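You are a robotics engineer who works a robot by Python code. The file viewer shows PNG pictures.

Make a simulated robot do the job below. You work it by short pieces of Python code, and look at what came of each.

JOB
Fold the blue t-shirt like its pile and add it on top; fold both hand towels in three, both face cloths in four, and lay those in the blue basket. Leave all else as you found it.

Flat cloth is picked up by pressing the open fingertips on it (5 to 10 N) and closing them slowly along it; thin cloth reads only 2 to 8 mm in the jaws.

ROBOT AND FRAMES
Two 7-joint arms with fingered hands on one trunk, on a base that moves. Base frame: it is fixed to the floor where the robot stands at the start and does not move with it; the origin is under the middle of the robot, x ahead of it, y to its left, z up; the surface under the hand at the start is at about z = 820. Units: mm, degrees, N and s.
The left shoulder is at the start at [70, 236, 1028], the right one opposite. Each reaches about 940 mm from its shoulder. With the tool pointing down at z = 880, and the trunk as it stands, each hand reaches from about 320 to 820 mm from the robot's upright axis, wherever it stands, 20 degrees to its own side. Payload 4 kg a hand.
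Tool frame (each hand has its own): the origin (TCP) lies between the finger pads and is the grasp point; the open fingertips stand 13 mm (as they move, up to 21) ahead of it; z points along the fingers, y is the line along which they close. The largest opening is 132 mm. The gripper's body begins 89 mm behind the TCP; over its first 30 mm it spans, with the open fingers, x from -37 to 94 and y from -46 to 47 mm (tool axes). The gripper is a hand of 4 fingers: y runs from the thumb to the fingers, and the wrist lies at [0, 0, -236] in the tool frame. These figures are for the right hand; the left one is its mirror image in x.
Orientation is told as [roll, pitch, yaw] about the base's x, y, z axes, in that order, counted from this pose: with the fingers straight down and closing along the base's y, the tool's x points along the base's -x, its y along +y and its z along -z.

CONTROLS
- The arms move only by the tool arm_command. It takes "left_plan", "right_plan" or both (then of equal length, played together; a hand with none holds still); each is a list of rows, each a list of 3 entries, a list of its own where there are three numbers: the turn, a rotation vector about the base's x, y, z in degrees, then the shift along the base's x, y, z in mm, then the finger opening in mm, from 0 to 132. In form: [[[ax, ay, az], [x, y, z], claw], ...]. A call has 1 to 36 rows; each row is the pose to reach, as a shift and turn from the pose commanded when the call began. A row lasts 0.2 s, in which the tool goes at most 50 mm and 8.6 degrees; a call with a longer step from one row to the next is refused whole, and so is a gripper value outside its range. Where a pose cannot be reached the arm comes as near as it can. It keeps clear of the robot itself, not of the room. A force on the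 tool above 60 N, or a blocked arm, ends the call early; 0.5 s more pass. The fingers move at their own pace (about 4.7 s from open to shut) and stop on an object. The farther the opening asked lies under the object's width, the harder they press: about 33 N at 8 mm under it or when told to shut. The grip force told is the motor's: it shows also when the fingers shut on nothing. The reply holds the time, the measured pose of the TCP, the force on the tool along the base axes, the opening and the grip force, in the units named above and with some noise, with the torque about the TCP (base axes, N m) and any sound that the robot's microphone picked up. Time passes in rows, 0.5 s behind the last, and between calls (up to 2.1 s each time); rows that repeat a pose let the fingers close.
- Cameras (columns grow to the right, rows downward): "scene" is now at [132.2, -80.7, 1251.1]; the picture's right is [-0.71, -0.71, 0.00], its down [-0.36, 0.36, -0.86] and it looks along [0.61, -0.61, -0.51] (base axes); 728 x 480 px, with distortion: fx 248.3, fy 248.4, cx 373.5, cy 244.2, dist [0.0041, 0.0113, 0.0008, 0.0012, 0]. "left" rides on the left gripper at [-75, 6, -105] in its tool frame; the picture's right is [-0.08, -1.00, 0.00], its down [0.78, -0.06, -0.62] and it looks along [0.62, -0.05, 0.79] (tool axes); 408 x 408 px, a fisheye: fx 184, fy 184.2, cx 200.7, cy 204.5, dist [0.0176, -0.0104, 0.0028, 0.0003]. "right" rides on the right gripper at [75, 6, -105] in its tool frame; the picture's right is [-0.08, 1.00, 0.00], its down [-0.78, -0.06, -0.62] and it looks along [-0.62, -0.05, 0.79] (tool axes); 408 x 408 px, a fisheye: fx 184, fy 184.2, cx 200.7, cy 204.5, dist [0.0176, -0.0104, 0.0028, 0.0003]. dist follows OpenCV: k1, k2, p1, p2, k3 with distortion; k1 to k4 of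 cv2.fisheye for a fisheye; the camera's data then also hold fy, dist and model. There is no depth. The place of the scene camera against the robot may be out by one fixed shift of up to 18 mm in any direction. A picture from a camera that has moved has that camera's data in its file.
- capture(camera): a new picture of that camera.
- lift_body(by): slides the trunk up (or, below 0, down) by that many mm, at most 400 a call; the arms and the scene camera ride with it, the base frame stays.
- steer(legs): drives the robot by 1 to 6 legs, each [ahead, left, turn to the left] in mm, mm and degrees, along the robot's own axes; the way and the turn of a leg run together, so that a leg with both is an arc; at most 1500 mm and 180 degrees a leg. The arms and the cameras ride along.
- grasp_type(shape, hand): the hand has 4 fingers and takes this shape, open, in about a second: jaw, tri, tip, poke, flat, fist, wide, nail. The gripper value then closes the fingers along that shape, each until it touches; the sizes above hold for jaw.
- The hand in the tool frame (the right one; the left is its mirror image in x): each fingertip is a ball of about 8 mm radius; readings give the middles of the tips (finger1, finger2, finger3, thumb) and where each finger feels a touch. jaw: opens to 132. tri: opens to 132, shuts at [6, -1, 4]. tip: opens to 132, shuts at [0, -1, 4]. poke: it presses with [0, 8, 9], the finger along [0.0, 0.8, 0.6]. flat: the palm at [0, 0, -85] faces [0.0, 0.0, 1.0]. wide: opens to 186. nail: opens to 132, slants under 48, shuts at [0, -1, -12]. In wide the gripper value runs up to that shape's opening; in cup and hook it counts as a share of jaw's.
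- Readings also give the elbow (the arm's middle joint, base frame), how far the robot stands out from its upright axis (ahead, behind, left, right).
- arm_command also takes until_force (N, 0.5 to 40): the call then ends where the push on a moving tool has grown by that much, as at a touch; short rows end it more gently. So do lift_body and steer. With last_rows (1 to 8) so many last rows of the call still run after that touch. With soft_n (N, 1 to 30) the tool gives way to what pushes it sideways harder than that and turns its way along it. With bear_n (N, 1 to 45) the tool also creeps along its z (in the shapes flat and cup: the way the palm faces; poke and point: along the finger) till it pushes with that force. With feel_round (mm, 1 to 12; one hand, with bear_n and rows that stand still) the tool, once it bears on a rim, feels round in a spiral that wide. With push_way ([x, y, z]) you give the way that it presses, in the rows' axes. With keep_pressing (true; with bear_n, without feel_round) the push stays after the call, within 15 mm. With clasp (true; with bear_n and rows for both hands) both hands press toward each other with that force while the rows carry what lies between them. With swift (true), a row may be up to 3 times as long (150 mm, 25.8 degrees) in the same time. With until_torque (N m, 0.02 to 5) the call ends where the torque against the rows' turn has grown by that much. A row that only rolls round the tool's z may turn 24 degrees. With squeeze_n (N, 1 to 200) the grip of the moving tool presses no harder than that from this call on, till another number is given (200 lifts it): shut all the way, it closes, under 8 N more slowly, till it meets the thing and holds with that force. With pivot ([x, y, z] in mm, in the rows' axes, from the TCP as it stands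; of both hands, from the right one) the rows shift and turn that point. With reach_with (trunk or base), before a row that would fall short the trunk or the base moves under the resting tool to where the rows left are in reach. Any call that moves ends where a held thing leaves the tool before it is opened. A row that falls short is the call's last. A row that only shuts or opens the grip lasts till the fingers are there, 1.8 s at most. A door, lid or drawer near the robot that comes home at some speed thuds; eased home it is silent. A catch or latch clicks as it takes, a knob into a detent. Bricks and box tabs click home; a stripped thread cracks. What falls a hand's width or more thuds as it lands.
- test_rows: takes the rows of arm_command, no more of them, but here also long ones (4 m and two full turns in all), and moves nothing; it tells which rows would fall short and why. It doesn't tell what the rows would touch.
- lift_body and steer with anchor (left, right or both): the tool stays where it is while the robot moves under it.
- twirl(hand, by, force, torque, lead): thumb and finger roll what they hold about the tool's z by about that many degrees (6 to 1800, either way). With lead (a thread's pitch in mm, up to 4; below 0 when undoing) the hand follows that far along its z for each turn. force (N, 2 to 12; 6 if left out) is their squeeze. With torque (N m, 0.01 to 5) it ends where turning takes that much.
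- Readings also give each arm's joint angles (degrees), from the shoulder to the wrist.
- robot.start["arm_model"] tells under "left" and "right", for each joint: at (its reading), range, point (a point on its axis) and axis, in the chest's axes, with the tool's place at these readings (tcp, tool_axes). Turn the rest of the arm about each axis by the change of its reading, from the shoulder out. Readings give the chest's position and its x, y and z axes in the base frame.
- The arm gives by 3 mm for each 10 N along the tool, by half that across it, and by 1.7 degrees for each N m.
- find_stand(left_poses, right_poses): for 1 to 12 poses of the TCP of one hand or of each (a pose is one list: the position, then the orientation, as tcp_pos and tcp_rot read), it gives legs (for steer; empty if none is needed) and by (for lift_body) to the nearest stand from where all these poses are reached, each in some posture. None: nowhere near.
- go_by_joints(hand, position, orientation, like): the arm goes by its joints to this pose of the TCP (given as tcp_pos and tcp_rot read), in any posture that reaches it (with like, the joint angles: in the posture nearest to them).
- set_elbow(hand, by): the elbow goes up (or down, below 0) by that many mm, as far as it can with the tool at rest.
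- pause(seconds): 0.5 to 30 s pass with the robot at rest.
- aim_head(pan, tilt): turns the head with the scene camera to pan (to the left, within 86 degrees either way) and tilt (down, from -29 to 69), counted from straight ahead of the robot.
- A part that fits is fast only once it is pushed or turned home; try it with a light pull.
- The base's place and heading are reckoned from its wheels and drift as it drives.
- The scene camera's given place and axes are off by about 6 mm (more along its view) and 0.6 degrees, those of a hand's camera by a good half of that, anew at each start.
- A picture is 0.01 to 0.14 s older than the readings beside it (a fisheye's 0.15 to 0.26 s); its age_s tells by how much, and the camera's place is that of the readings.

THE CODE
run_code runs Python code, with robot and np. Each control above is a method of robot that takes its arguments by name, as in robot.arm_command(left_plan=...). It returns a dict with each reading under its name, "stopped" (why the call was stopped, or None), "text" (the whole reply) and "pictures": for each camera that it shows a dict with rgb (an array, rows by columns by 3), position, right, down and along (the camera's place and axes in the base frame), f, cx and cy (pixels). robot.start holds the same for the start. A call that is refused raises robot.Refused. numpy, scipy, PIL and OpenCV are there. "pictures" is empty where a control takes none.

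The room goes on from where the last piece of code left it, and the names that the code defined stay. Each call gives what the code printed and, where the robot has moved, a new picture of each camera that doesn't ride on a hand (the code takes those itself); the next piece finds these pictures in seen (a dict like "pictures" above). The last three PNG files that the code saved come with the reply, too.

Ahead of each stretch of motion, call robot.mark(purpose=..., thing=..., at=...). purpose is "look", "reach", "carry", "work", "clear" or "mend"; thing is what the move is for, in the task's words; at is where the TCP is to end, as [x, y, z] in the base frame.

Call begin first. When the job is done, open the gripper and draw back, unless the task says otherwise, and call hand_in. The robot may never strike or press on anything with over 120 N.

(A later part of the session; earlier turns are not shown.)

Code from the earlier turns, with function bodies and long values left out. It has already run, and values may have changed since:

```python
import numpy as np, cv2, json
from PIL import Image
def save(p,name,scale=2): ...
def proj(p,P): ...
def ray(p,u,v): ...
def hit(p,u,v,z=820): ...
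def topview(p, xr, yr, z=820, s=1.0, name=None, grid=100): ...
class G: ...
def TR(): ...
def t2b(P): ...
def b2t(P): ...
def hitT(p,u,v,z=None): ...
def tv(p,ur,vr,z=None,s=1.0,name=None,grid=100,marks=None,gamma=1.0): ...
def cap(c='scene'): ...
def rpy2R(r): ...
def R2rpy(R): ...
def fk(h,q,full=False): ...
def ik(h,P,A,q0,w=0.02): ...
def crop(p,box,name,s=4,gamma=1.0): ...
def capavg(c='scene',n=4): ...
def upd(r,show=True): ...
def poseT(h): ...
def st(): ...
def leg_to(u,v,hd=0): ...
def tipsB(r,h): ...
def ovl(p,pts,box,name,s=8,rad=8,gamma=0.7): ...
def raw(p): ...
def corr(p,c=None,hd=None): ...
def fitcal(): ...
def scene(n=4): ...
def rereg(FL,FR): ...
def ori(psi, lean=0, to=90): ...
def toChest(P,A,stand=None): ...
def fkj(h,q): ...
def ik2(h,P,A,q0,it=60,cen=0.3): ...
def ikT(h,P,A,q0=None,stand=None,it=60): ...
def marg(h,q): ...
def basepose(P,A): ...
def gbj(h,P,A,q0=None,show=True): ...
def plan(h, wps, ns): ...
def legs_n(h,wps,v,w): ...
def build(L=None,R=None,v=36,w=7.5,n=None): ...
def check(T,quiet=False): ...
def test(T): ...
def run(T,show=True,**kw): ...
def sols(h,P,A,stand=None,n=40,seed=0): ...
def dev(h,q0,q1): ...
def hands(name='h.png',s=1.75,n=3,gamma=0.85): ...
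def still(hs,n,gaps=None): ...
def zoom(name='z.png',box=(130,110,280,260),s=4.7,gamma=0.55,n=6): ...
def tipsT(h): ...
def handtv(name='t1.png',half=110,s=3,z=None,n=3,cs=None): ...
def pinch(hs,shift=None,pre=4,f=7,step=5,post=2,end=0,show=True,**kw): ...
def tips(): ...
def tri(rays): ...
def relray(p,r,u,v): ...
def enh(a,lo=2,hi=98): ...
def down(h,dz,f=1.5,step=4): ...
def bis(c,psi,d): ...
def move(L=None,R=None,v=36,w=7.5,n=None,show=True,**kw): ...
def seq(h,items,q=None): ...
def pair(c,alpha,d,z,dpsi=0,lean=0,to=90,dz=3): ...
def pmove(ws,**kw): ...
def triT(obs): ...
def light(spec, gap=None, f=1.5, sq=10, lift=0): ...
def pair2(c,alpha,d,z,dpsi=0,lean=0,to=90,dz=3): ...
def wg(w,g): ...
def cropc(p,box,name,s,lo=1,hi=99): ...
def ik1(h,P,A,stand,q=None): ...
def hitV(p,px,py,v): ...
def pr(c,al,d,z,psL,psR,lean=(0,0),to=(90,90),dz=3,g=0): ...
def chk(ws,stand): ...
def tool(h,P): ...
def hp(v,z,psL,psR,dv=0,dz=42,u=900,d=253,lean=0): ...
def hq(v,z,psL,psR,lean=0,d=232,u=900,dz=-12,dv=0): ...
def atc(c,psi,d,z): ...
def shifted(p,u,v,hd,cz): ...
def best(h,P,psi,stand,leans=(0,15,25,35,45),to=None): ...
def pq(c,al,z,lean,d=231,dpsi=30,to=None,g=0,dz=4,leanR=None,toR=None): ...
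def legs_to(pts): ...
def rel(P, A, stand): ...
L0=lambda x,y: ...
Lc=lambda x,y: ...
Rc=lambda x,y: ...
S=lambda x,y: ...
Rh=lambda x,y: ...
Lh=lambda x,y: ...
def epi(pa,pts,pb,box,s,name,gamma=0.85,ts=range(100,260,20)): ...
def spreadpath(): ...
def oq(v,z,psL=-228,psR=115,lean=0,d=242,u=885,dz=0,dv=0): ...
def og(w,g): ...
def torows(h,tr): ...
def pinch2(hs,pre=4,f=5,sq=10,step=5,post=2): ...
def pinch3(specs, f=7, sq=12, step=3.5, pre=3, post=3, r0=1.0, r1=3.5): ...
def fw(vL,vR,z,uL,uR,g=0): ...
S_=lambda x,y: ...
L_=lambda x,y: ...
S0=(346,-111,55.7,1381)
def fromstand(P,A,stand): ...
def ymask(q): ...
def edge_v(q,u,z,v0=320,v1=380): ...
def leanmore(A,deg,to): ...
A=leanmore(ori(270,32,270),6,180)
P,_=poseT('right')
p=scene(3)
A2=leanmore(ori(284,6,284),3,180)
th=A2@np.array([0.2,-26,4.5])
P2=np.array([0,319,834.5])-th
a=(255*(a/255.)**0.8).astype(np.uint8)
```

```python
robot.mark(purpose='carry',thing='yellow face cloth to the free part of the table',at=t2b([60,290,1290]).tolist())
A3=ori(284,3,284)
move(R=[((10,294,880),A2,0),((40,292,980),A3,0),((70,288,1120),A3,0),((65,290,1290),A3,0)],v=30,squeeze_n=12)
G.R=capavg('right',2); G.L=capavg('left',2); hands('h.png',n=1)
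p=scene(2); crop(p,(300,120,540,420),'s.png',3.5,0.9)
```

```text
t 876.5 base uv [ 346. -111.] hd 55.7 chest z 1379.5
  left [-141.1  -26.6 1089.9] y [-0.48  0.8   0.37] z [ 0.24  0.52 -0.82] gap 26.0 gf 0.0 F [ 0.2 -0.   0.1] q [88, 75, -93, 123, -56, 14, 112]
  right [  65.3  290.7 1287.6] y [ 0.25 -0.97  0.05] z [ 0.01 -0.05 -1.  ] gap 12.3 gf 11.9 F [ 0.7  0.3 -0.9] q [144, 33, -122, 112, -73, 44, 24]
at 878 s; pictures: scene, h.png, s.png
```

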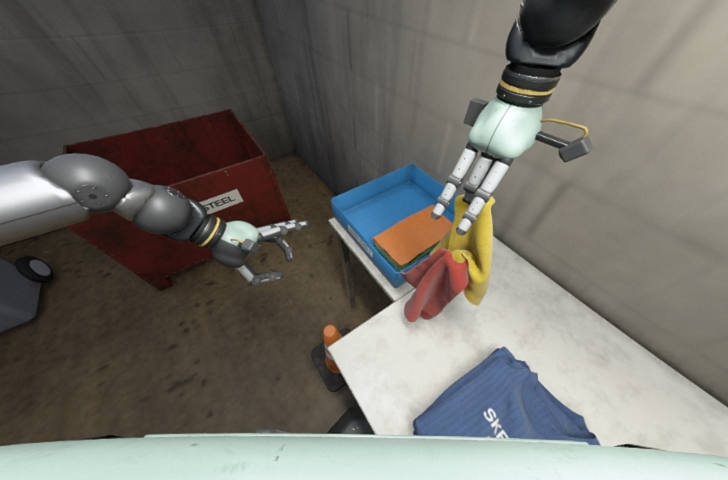

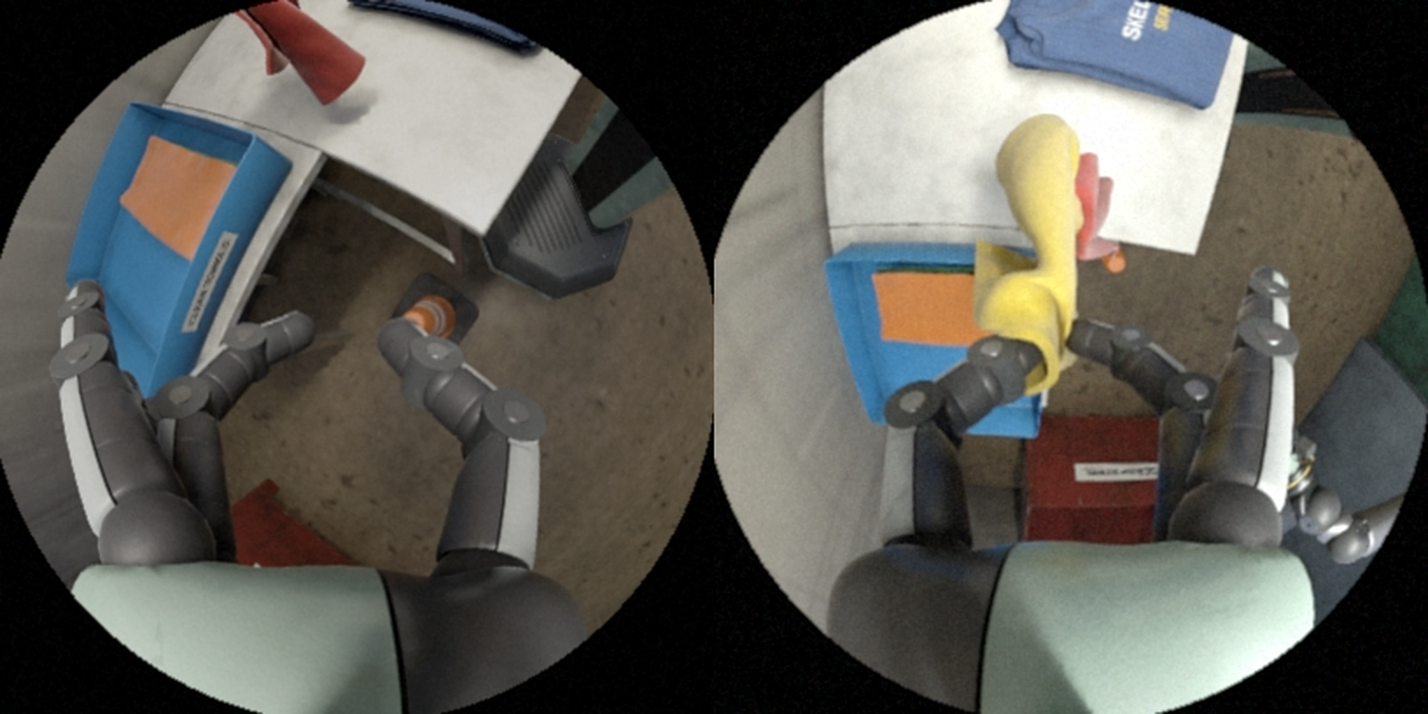

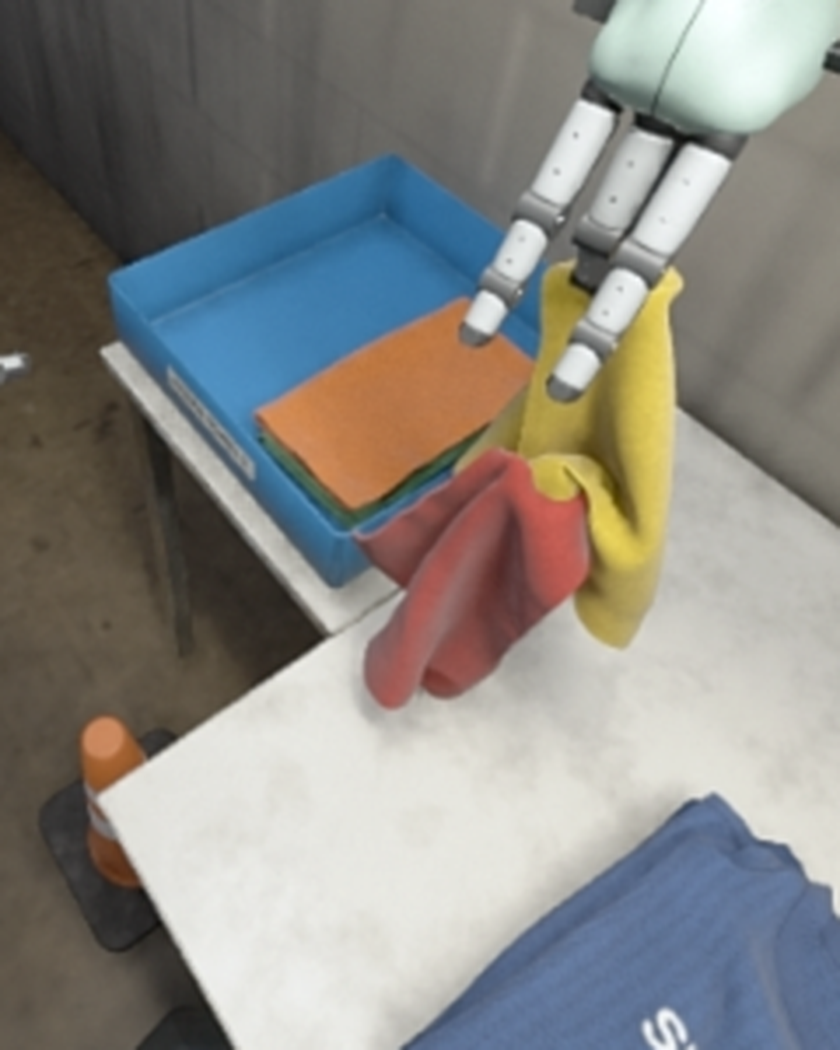

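```python
p=scene(6); crop(p,(395,190,505,330),'s.png',8,0.9); hands('h.png',n=4)
crop(G.R,(135,55,240,235),'t1.png',6,1.0); st()
```

```text
t 876.5 base uv [ 346. -111.] hd 55.7 chest z 1379.5
  left [-141.1  -26.6 1089.9] y [-0.48  0.8   0.37] z [ 0.24  0.52 -0.82] gap 26.0 gf 0.0 F [ 0.2 -0.   0.1] q [88, 75, -93, 123, -56, 14, 112]
  right [  65.3  290.7 1287.6] y [ 0.25 -0.97  0.05] z [ 0.01 -0.05 -1.  ] gap 12.3 gf 11.9 F [ 0.7  0.3 -0.9] q [144, 33, -122, 112, -73, 44, 24]
at 880 s; pictures: s.png, h.png, t1.png
```

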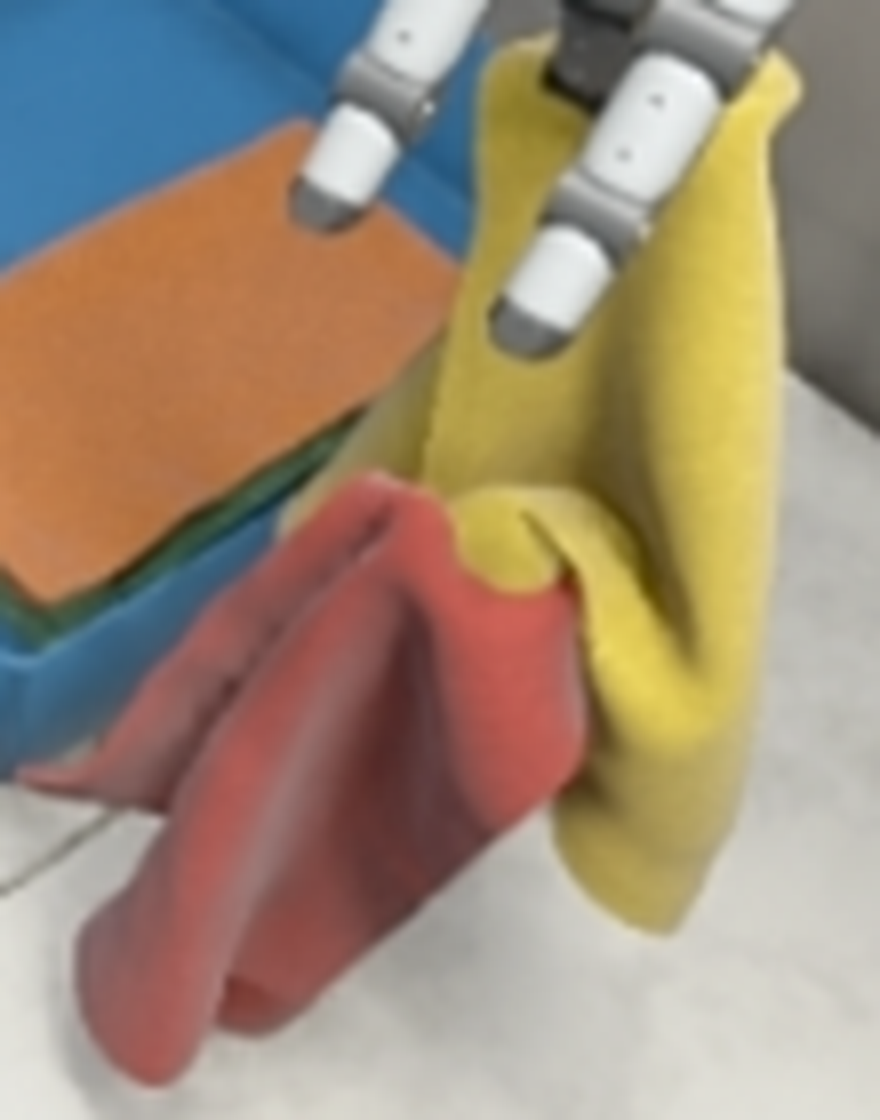

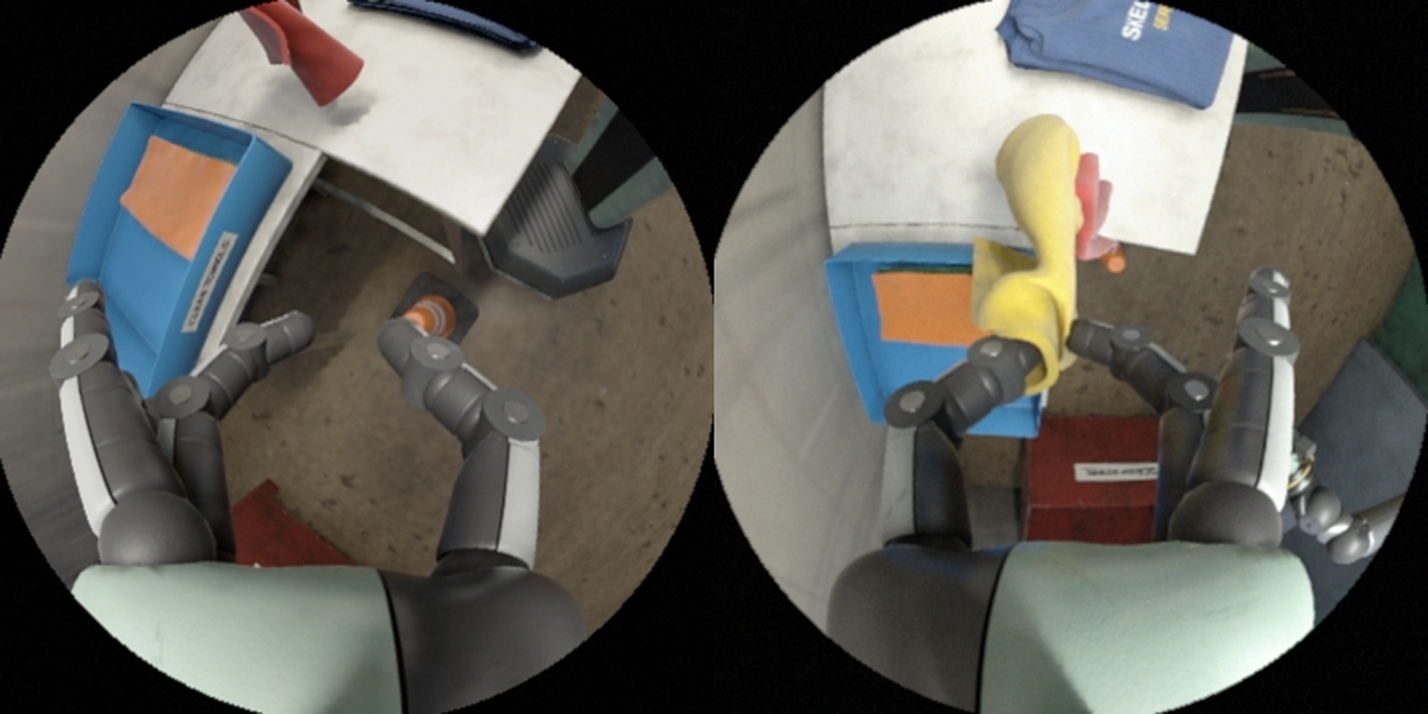

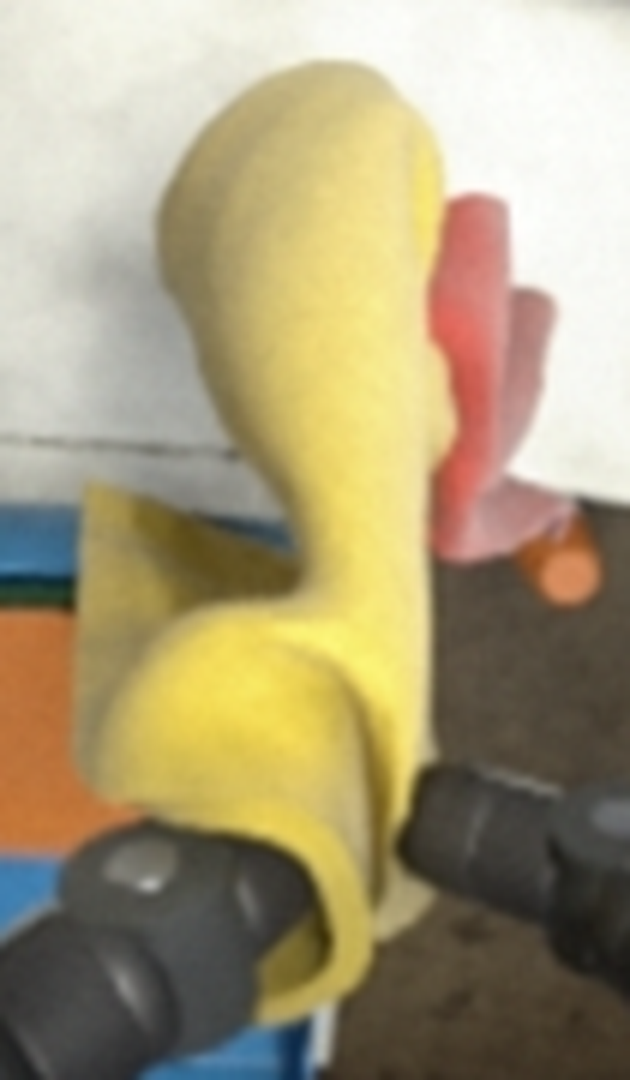

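```python
S_=lambda x,y:(p,395+x/8-.5,190+y/8-.5); R_=lambda x,y:(G.R,135+x/6-.5,55+y/6-.5)
print('r corner',triT([S_(15,778),R_(578,505)]))
print('knot',triT([S_(520,585),R_(452,430)]))
print('r bottom',triT([S_(155,1085),R_(555,295)]))
print('r right',triT([S_(580,760),R_(480,195)]))
print('y corner',triT([S_(280,530),R_(85,483)]))
print('y bottom',triT([S_(665,935),R_(350,62)]))
crop(G.L,(120,0,230,80),'t1.png',9,0.8)
for P in ([0,250,1000],):
    pass
epi(p,[(395+15/8,190+778/8)],G.L,(100,0,240,90),8,'t2.png',ts=range(500,800,20))
```

```text
r corner (array([ 21., 199., 997.]), [9.1, 9.1])
knot (array([  91.,  276., 1150.]), [7.3, 7.3])
r bottom (array([ 95., 207., 897.]), [3.1, 3.1])
r right (array([ 135.,  274., 1115.]), [1.2, 1.2])
y corner (array([-36., 398., 902.]), [18.4, 18.4])
y bottom (array([ 170.,  310., 1029.]), [1.9, 1.9])
at 880 s; pictures: t1.png, t2.png
```

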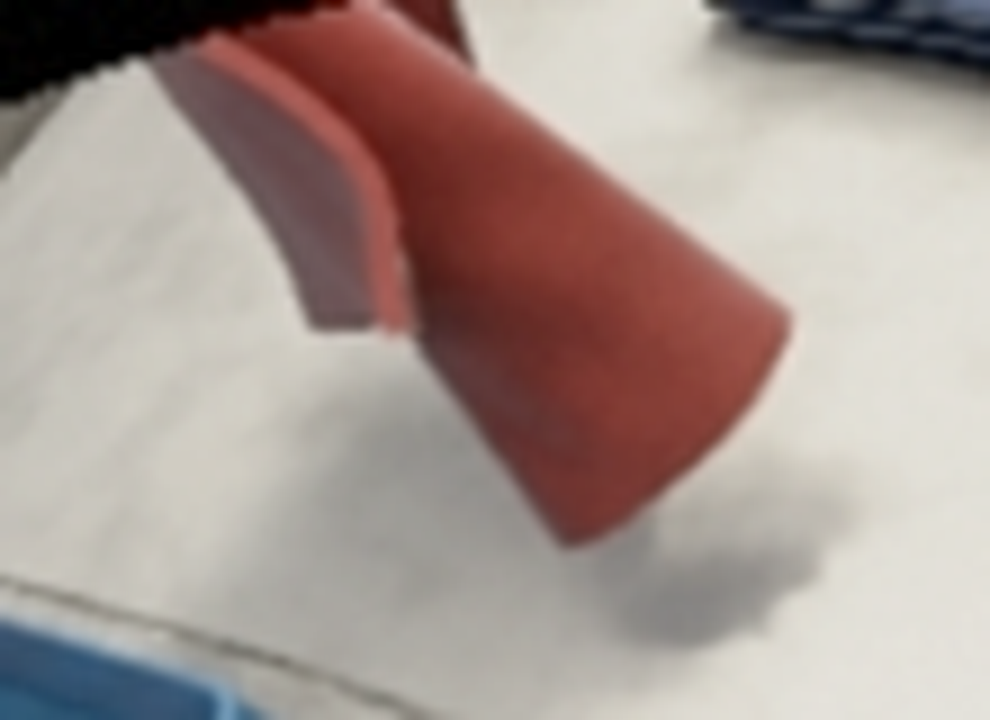

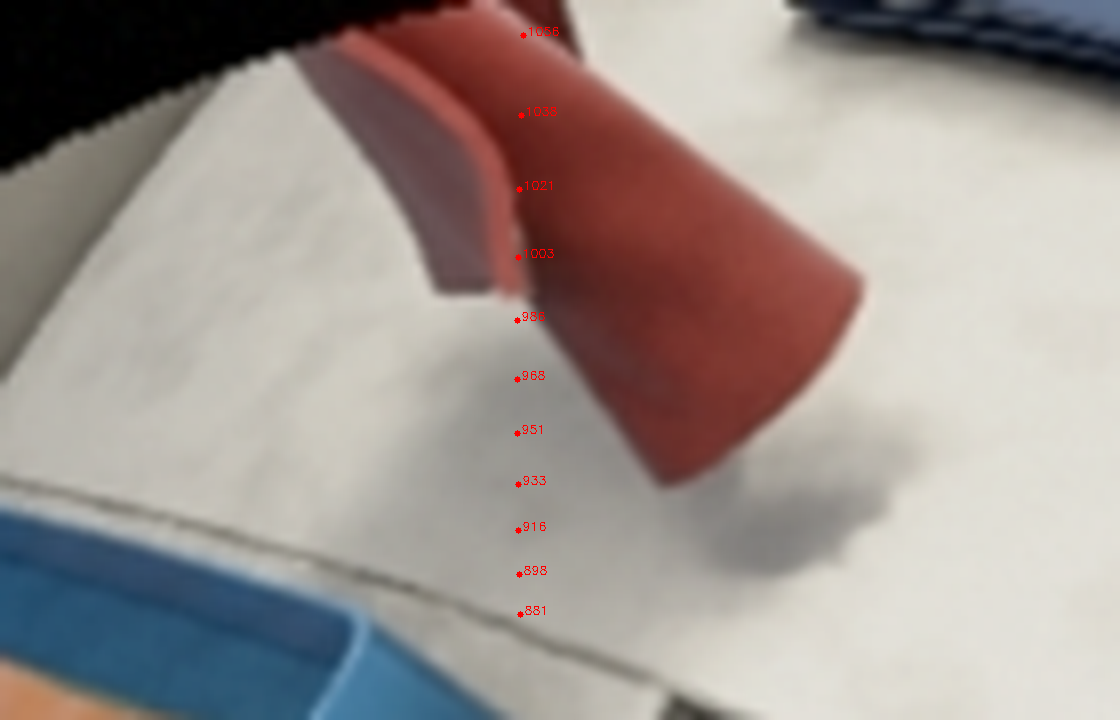

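```python
L_=lambda x,y:(G.L,120+x/9-.5,y/9-.5)
print('corner',triT([S_(15,778),L_(400,334)]),'low edge',triT([S_(170,812),L_(310,328)]))
print('up edge',triT([S_(100,740),L_(385,200)]),triT([S_(215,600),L_(230,45)]))
print(b2t(G.L['position']).round())
A=ori(150,57,60)
seq('left',[(S0,(-20,135,1040),A),(S0,(0,172,1022),A),(S0,(28,222,1012),A)])
A=ori(-30,57,60)
seq('left',[(S0,(-20,135,1040),A),(S0,(0,172,1022),A),(S0,(28,222,1012),A)])
```

```text
corner (array([ 11., 199., 995.]), [0.2, 0.2]) low edge (array([ 30., 256., 960.]), [8.9, 8.9])
up edge (array([  28.,  215., 1015.]), [7.6, 7.6]) (array([  34.,  247., 1056.]), [17.4, 17.4])
[-106.  -55. 1210.]
   left (346, -111, 55.7, 1381) (-20, 135, 1040) err 0 0 m 25 [62, 54, -88, 118, -29, 6, 147]
   left (346, -111, 55.7, 1381) (0, 172, 1022) err 0 0 m 27 [57, 47, -83, 114, -32, 2, 145]
   left (346, -111, 55.7, 1381) (28, 222, 1012) err 0 0 m 28 [52, 37, -78, 108, -35, -4, 144]
   left (346, -111, 55.7, 1381) (-20, 135, 1040) err 0 0 m 26 [72, 54, -100, 118, -22, 7, -30]
   left (346, -111, 55.7, 1381) (0, 172, 1022) err 0 0 m 30 [68, 47, -97, 114, -22, 3, -31]
   left (346, -111, 55.7, 1381) (28, 222, 1012) err 0 0 m 35 [65, 37, -95, 109, -23, -1, -30]
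at 880 s; pictures: none, as the robot has not moved
```

```python
robot.mark(purpose='mend',thing='take the red face cloth off the yellow one',at=t2b([22,224,1002]).tolist())
A=ori(155,57,65)
move(L=[((-55,85,1050),ori(145,48,65),26),((-2,170,1012),A,26)],v=32)
G.L=capavg('left',3); crop(G.L,(110,40,310,260),'t1.png',4.5,0.7)
p=scene(2); crop(p,(340,190,505,340),'s.png',6,0.9)
```

```text
t 882.3 base uv [ 346. -111.] hd 55.7 chest z 1380.2
  left [  -1.3  170.6 1012.3] y [-0.91  0.42  0.  ] z [ 0.36  0.76 -0.55] gap 26.6 gf 0.0 F [-0.   0.3  0.5] q [63, 48, -95, 117, -20, -3, 149]
  right [  65.7  290.7 1288.1] y [ 0.25 -0.97  0.05] z [ 0.01 -0.05 -1.  ] gap 12.3 gf 11.6 F [ 0.6 -0.1 -0.7] q [144, 33, -122, 112, -73, 44, 25]
at 882 s; pictures: scene, t1.png, s.png
```

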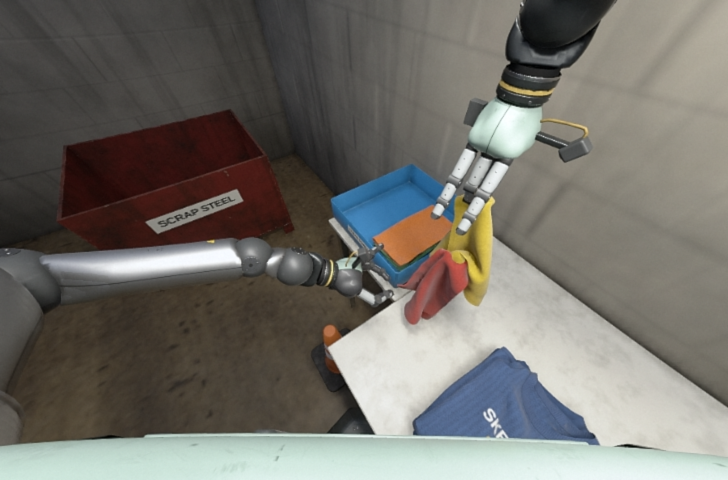

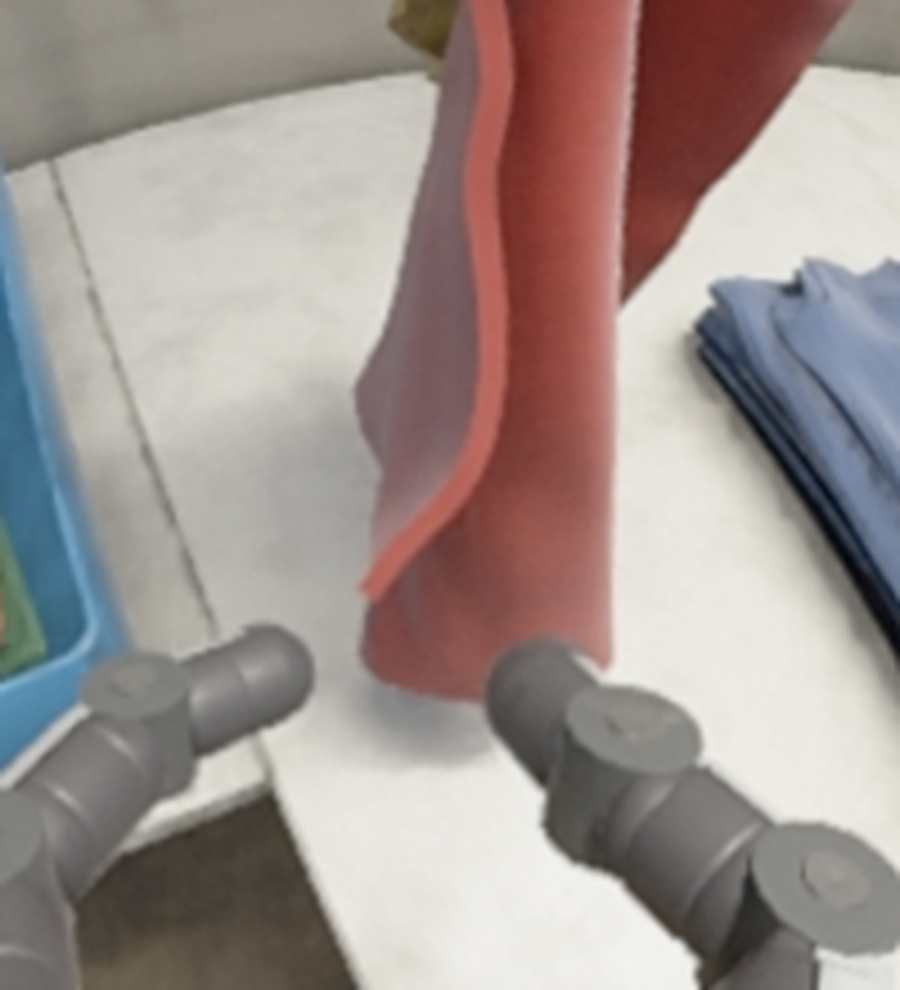

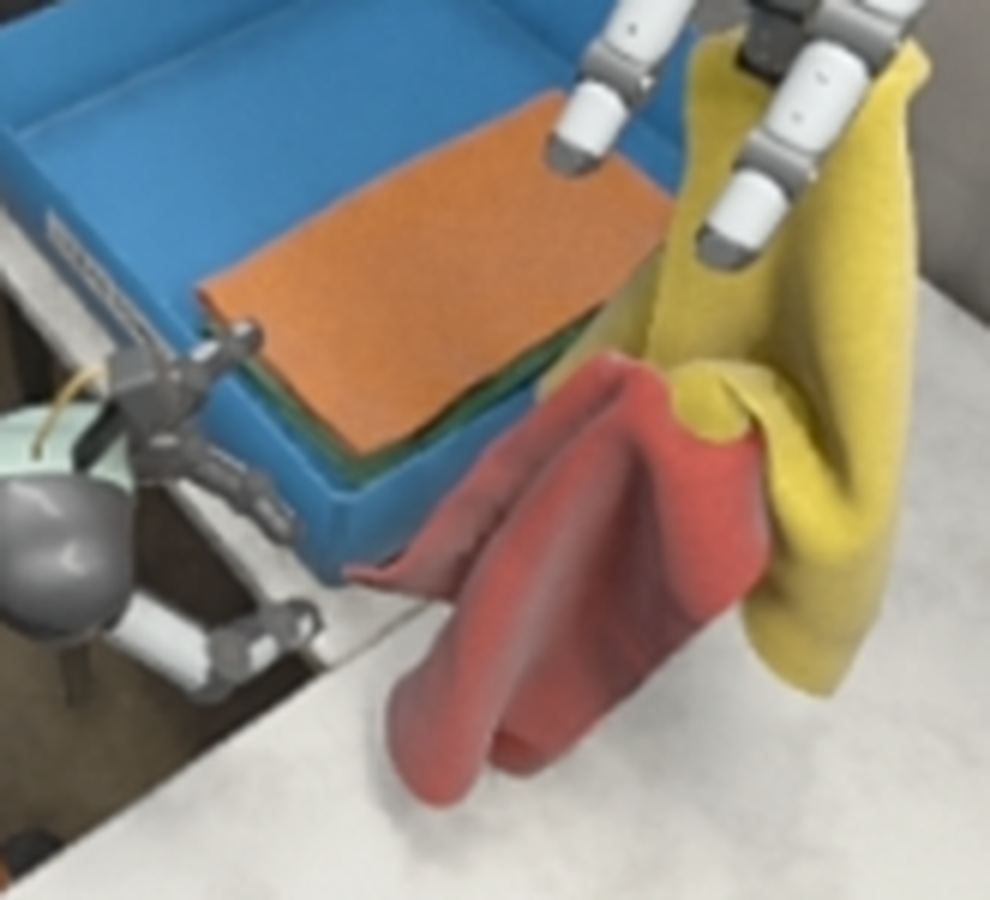

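```python
S_=lambda x,y:(p,340+x/6-.5,190+y/6-.5); L_=lambda x,y:(G.L,110+x/4.5-.5,40+y/4.5-.5)
c,e=triT([S_(345,572),L_(367,595)]); print(c,e,triT([S_(400,562),L_(475,470)]),triT([S_(452,603),L_(380,470)]))
Pg=c+np.array([16,19,2.]); print(Pg)
move(L=[(Pg,ori(150,57,60),26)],v=14,show=False)
G.L0=capavg('left',1)
move(L=[(Pg,ori(150,57,60),0)],n=7,squeeze_n=12)
G.L=capavg('left',2)
a=np.hstack([G.L0['rgb'][90:270,120:290],G.L['rgb'][90:270,120:290]]); a=(255*(a/255.)**0.7).astype(np.uint8)
Image.fromarray(a).resize((1530,810),Image.LANCZOS).save('t1.png')
```

```text
[  5. 206. 987.] [2.4, 2.4] (array([  26.,  213., 1014.]), [5.7, 5.7]) (array([ 30., 254., 952.]), [1.2, 1.2])
[ 21. 225. 989.]
t 886.9 base uv [ 346. -111.] hd 55.7 chest z 1380.4
  left [ 21.2 225.  989.2] y [-0.86  0.5  -0.  ] z [ 0.42  0.72 -0.54] gap 6.6 gf 12.3 F [-0.3  0.4  0.2] q [64, 37, -96, 106, -21, 0, 148]
  right [  65.8  291.3 1288. ] y [ 0.25 -0.97  0.05] z [ 0.01 -0.05 -1.  ] gap 12.3 gf 12.1 F [ 0.8  0.1 -0.7] q [144, 33, -122, 112, -73, 44, 25]
at 887 s; pictures: scene, t1.png
```

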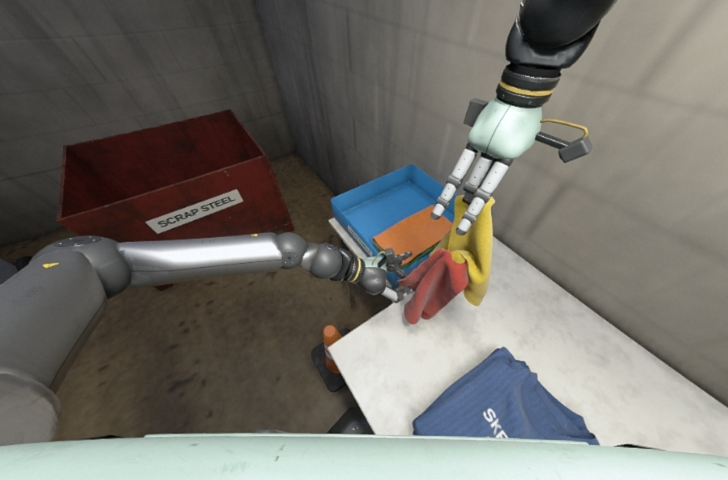

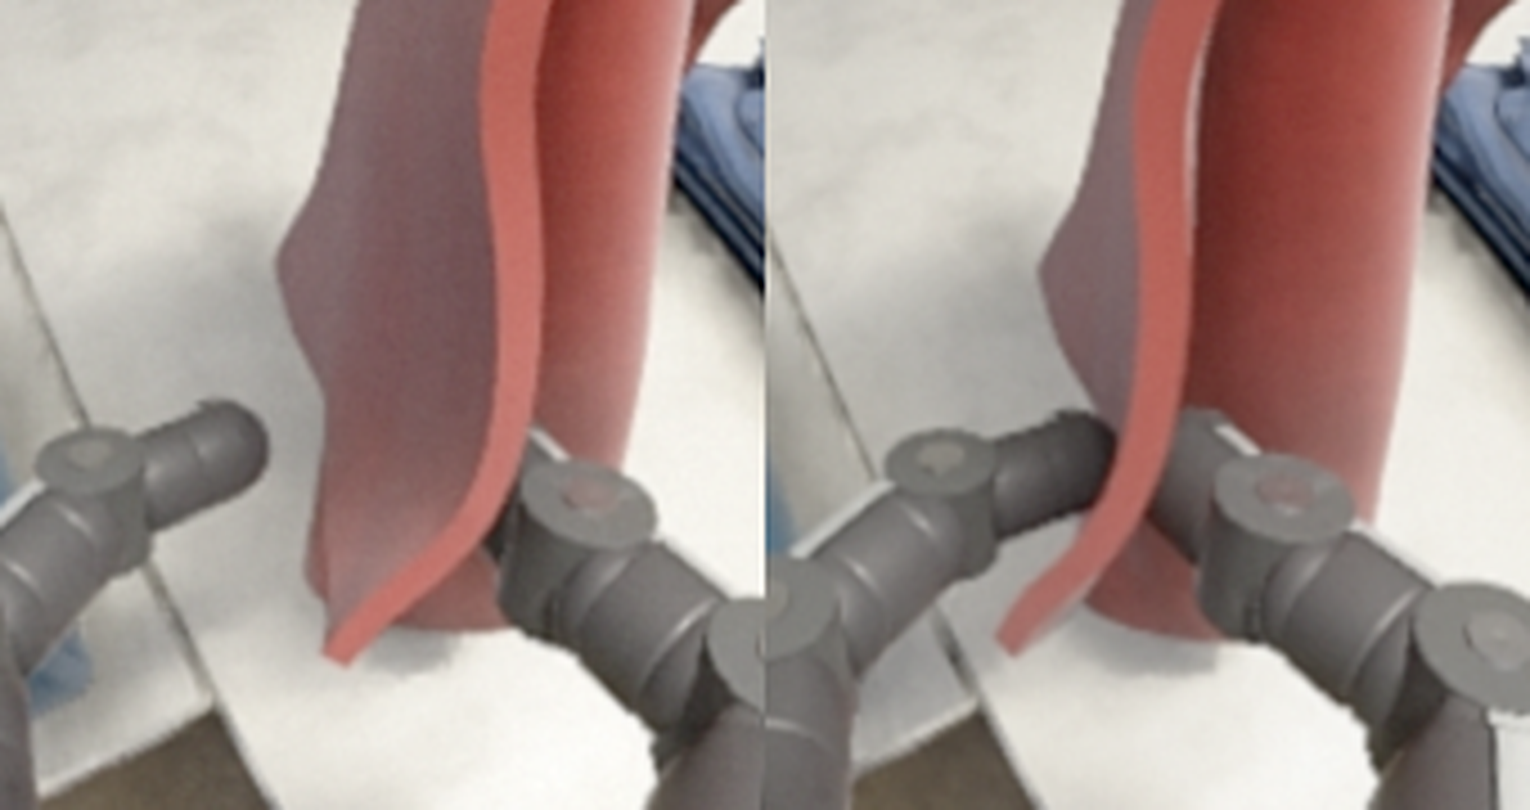

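```python
robot.mark(purpose='mend',thing='draw the two face cloths apart',at=t2b([120,400,1235]).tolist())
AL=ori(158,45,68); AR=ori(270,15,260)
move(L=[((55,135,1030),AL,0)],R=[((112,372,1220),AR,0)],v=22,squeeze_n=13)
move(R=[((118,398,1240),AR,0)],v=6,until_force=1.5)
p=scene(2); crop(p,(370,170,560,360),'s.png',5.5,0.9); hands('h.png',n=1)
```

```text
t 889.5 base uv [ 346. -111.] hd 55.7 chest z 1380.2
  left [  54.5  135.6 1030.3] y [-0.93  0.37  0.  ] z [ 0.26  0.66 -0.71] gap 6.4 gf 13.0 F [0.  0.4 0.2] q [70, 46, -96, 132, -34, -22, 167]
  right [ 110.9  371.1 1220.4] y [-0.   -0.97  0.26] z [-0.05 -0.25 -0.97] gap 9.9 gf 13.3 F [ 0.6 -0.1 -0.8] q [140, 51, -131, 111, -71, 40, 22]
t 891.4 base uv [ 346. -111.] hd 55.7 chest z 1380.2
  left [  54.6  135.8 1030.4] y [-0.93  0.37  0.  ] z [ 0.26  0.66 -0.71] gap 6.4 gf 12.6 F [0.2 0.9 0.7] q [70, 46, -96, 132, -34, -22, 167]
  right [ 118.3  398.1 1239.9] y [ 0.01 -0.97  0.26] z [-0.05 -0.26 -0.96] gap 9.7 gf 12.6 F [ 0.4 -0.8 -1.3] q [142, 51, -133, 106, -76, 43, 15]
at 892 s; pictures: scene, s.png, h.png
```

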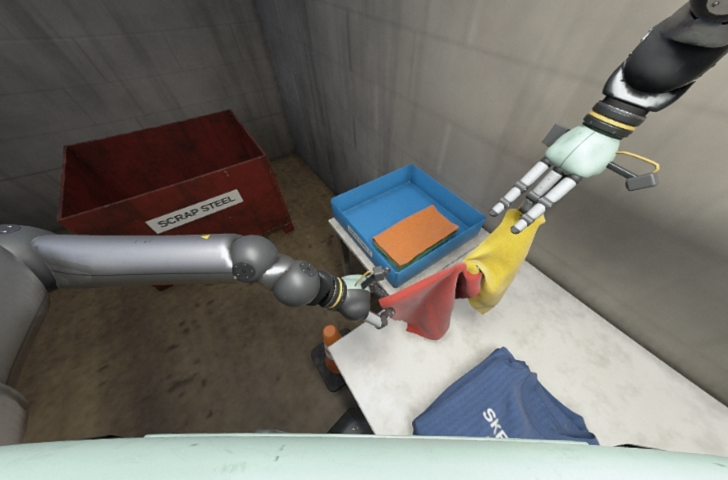

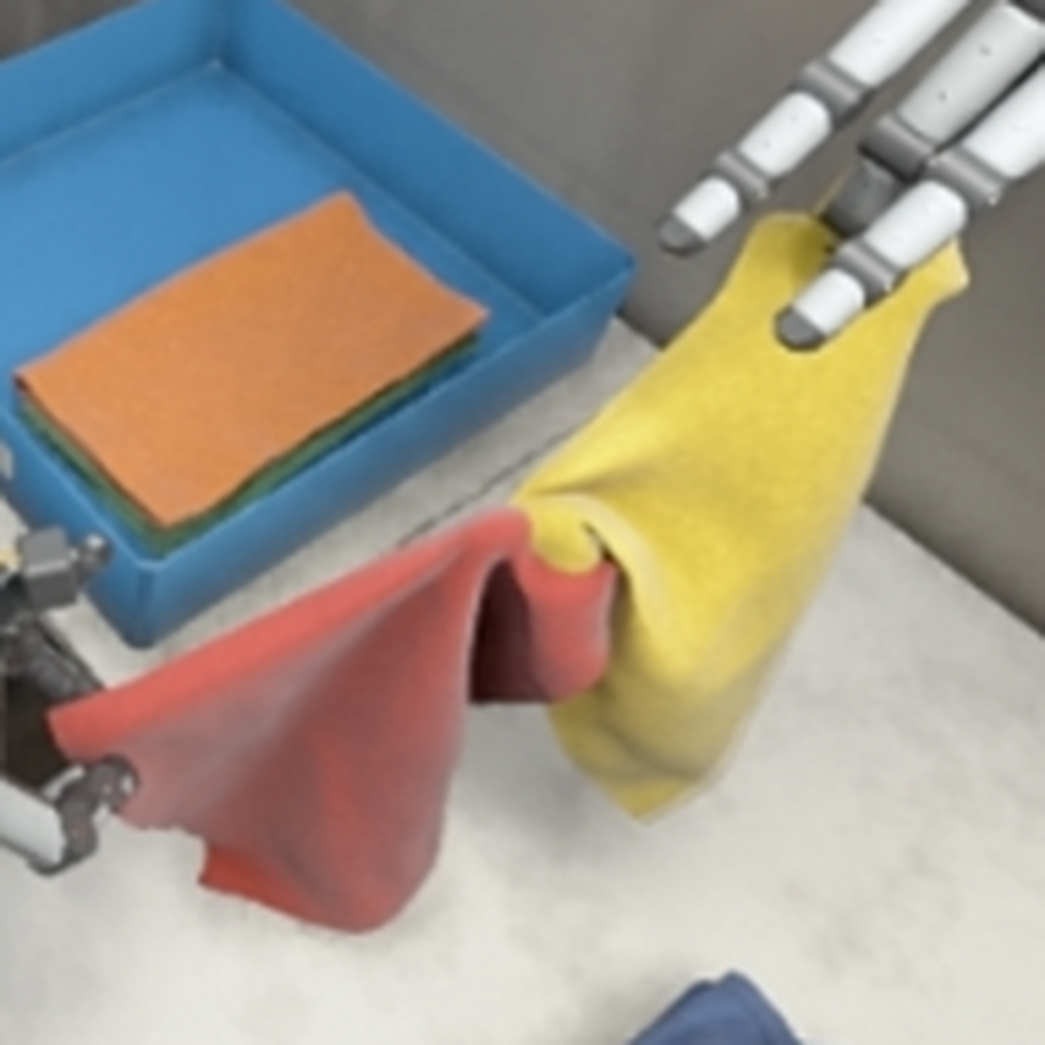

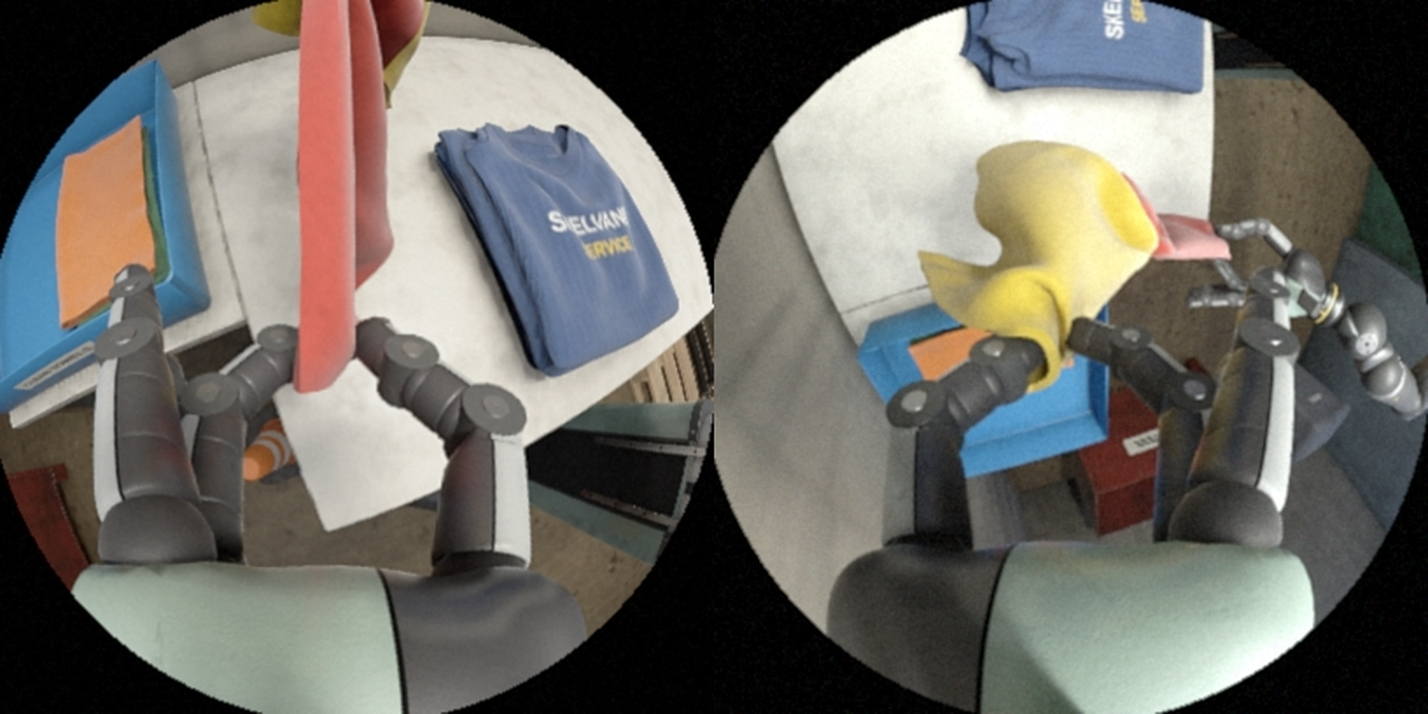

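```python
PL,AL=poseT('left'); PR,AR=poseT('right'); e=(PR-PL)/np.linalg.norm(PR-PL)
run({'left':[(PL,AL,0)]*2+[(PL-e*2*(i+1),AL,0) for i in range(6)],'right':[(PR,AR,0)]*2+[(PR+e*2*(i+1),AR,0) for i in range(6)]},squeeze_n=22)
p=scene(2); crop(p,(370,170,560,360),'s.png',5.5,0.9); hands('h.png',n=1)
```

```text
t 896.1 base uv [ 346. -111.] hd 55.7 chest z 1380.2
  left [  52.9  127.2 1023.8] y [-0.93  0.37  0.  ] z [ 0.26  0.66 -0.71] gap 5.5 gf 22.2 F [0.5 2.4 1.9] q [69, 48, -97, 132, -33, -22, 165]
  right [ 120.1  406.6 1246.6] y [ 0.01 -0.97  0.26] z [-0.05 -0.26 -0.96] gap 8.1 gf 22.0 F [ 0.3 -2.2 -2.3] q [142, 50, -134, 104, -77, 44, 12]
at 897 s; pictures: scene, s.png, h.png
```

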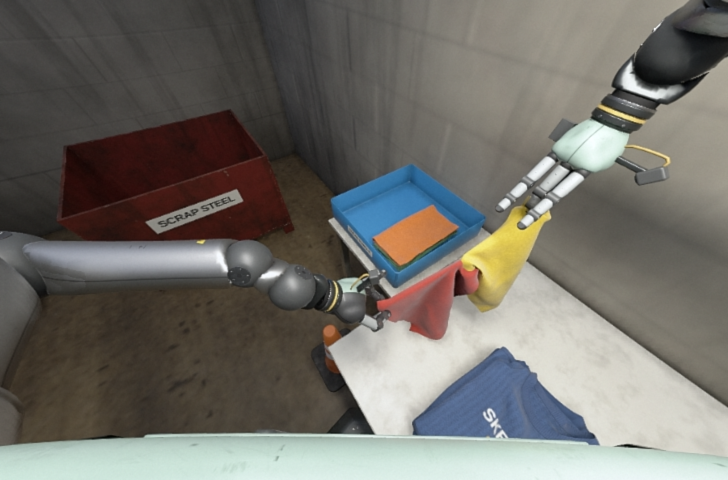

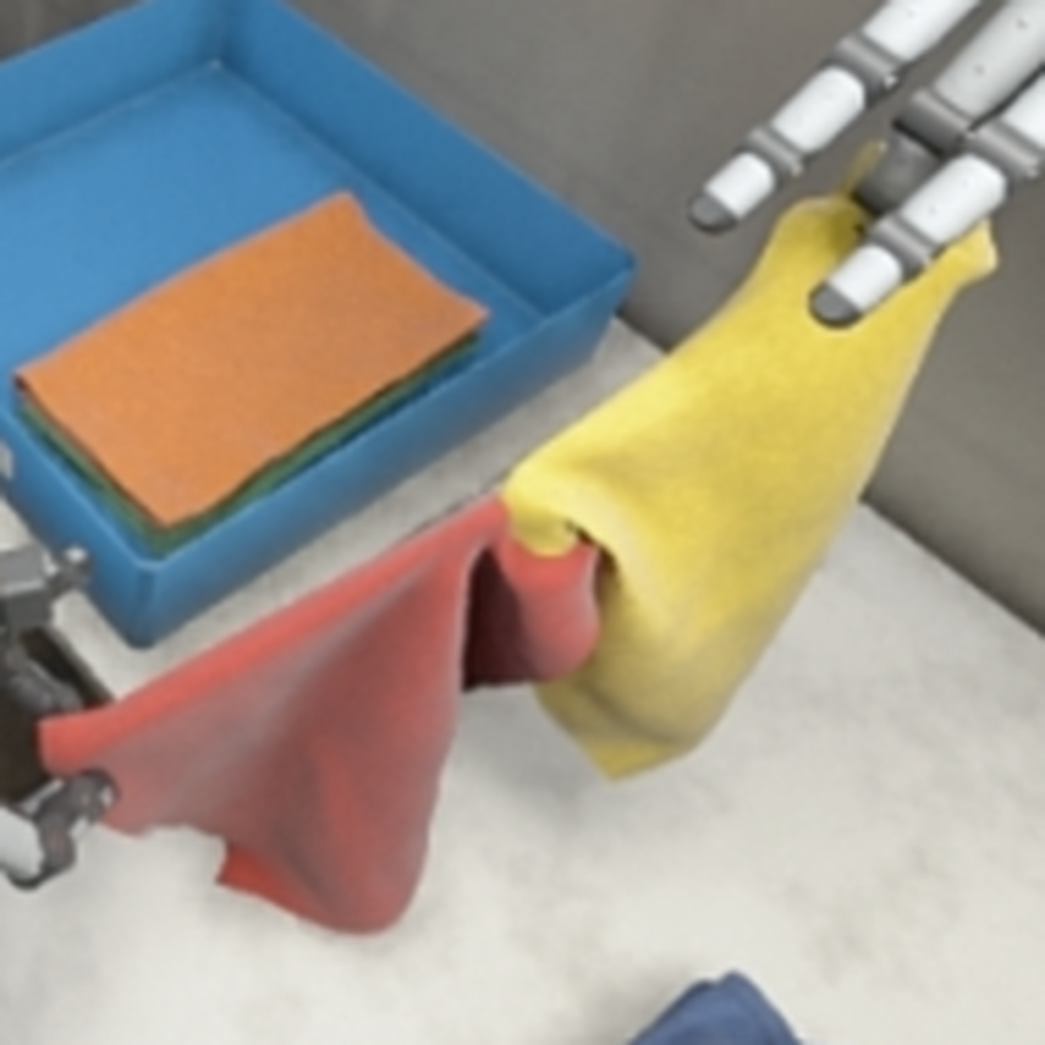

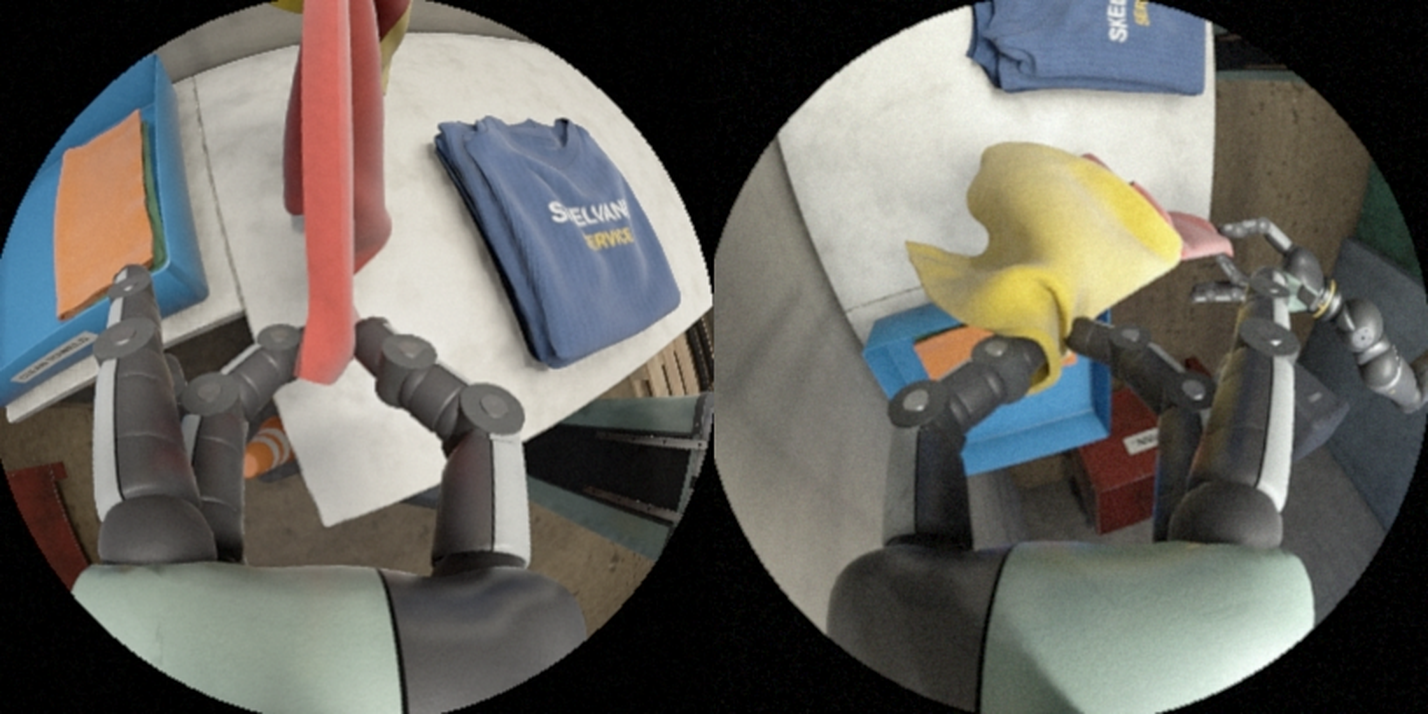

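```python
PL,AL=poseT('left'); PR,AR=poseT('right'); e=(PR-PL)/np.linalg.norm(PR-PL)
run({'left':[(PL,AL,0)]*2+[(PL-e*4*(i+1),AL,0) for i in range(3)],'right':[(PR,AR,0)]*2+[(PR+e*5*(i+1),AR,0) for i in range(3)]},squeeze_n=32)
p=scene(2); crop(p,(370,170,560,360),'s.png',5.5,0.9); hands('h.png',n=1)
```

```text
t 900.1 base uv [ 346. -111.] hd 55.7 chest z 1380.0
  left [  51.   120.9 1018.6] y [-0.93  0.37  0.  ] z [ 0.26  0.66 -0.7 ] gap 5.5 gf 31.8 F [2.4 9.6 7.2] q [68, 49, -97, 132, -32, -22, 163]
  right [ 124.1  415.9 1253.8] y [ 0.01 -0.96  0.26] z [-0.04 -0.26 -0.96] gap 7.5 gf 31.6 F [-1.8 -9.6 -7.5] q [144, 50, -136, 102, -77, 46, 10]
at 901 s; pictures: scene, s.png, h.png
```

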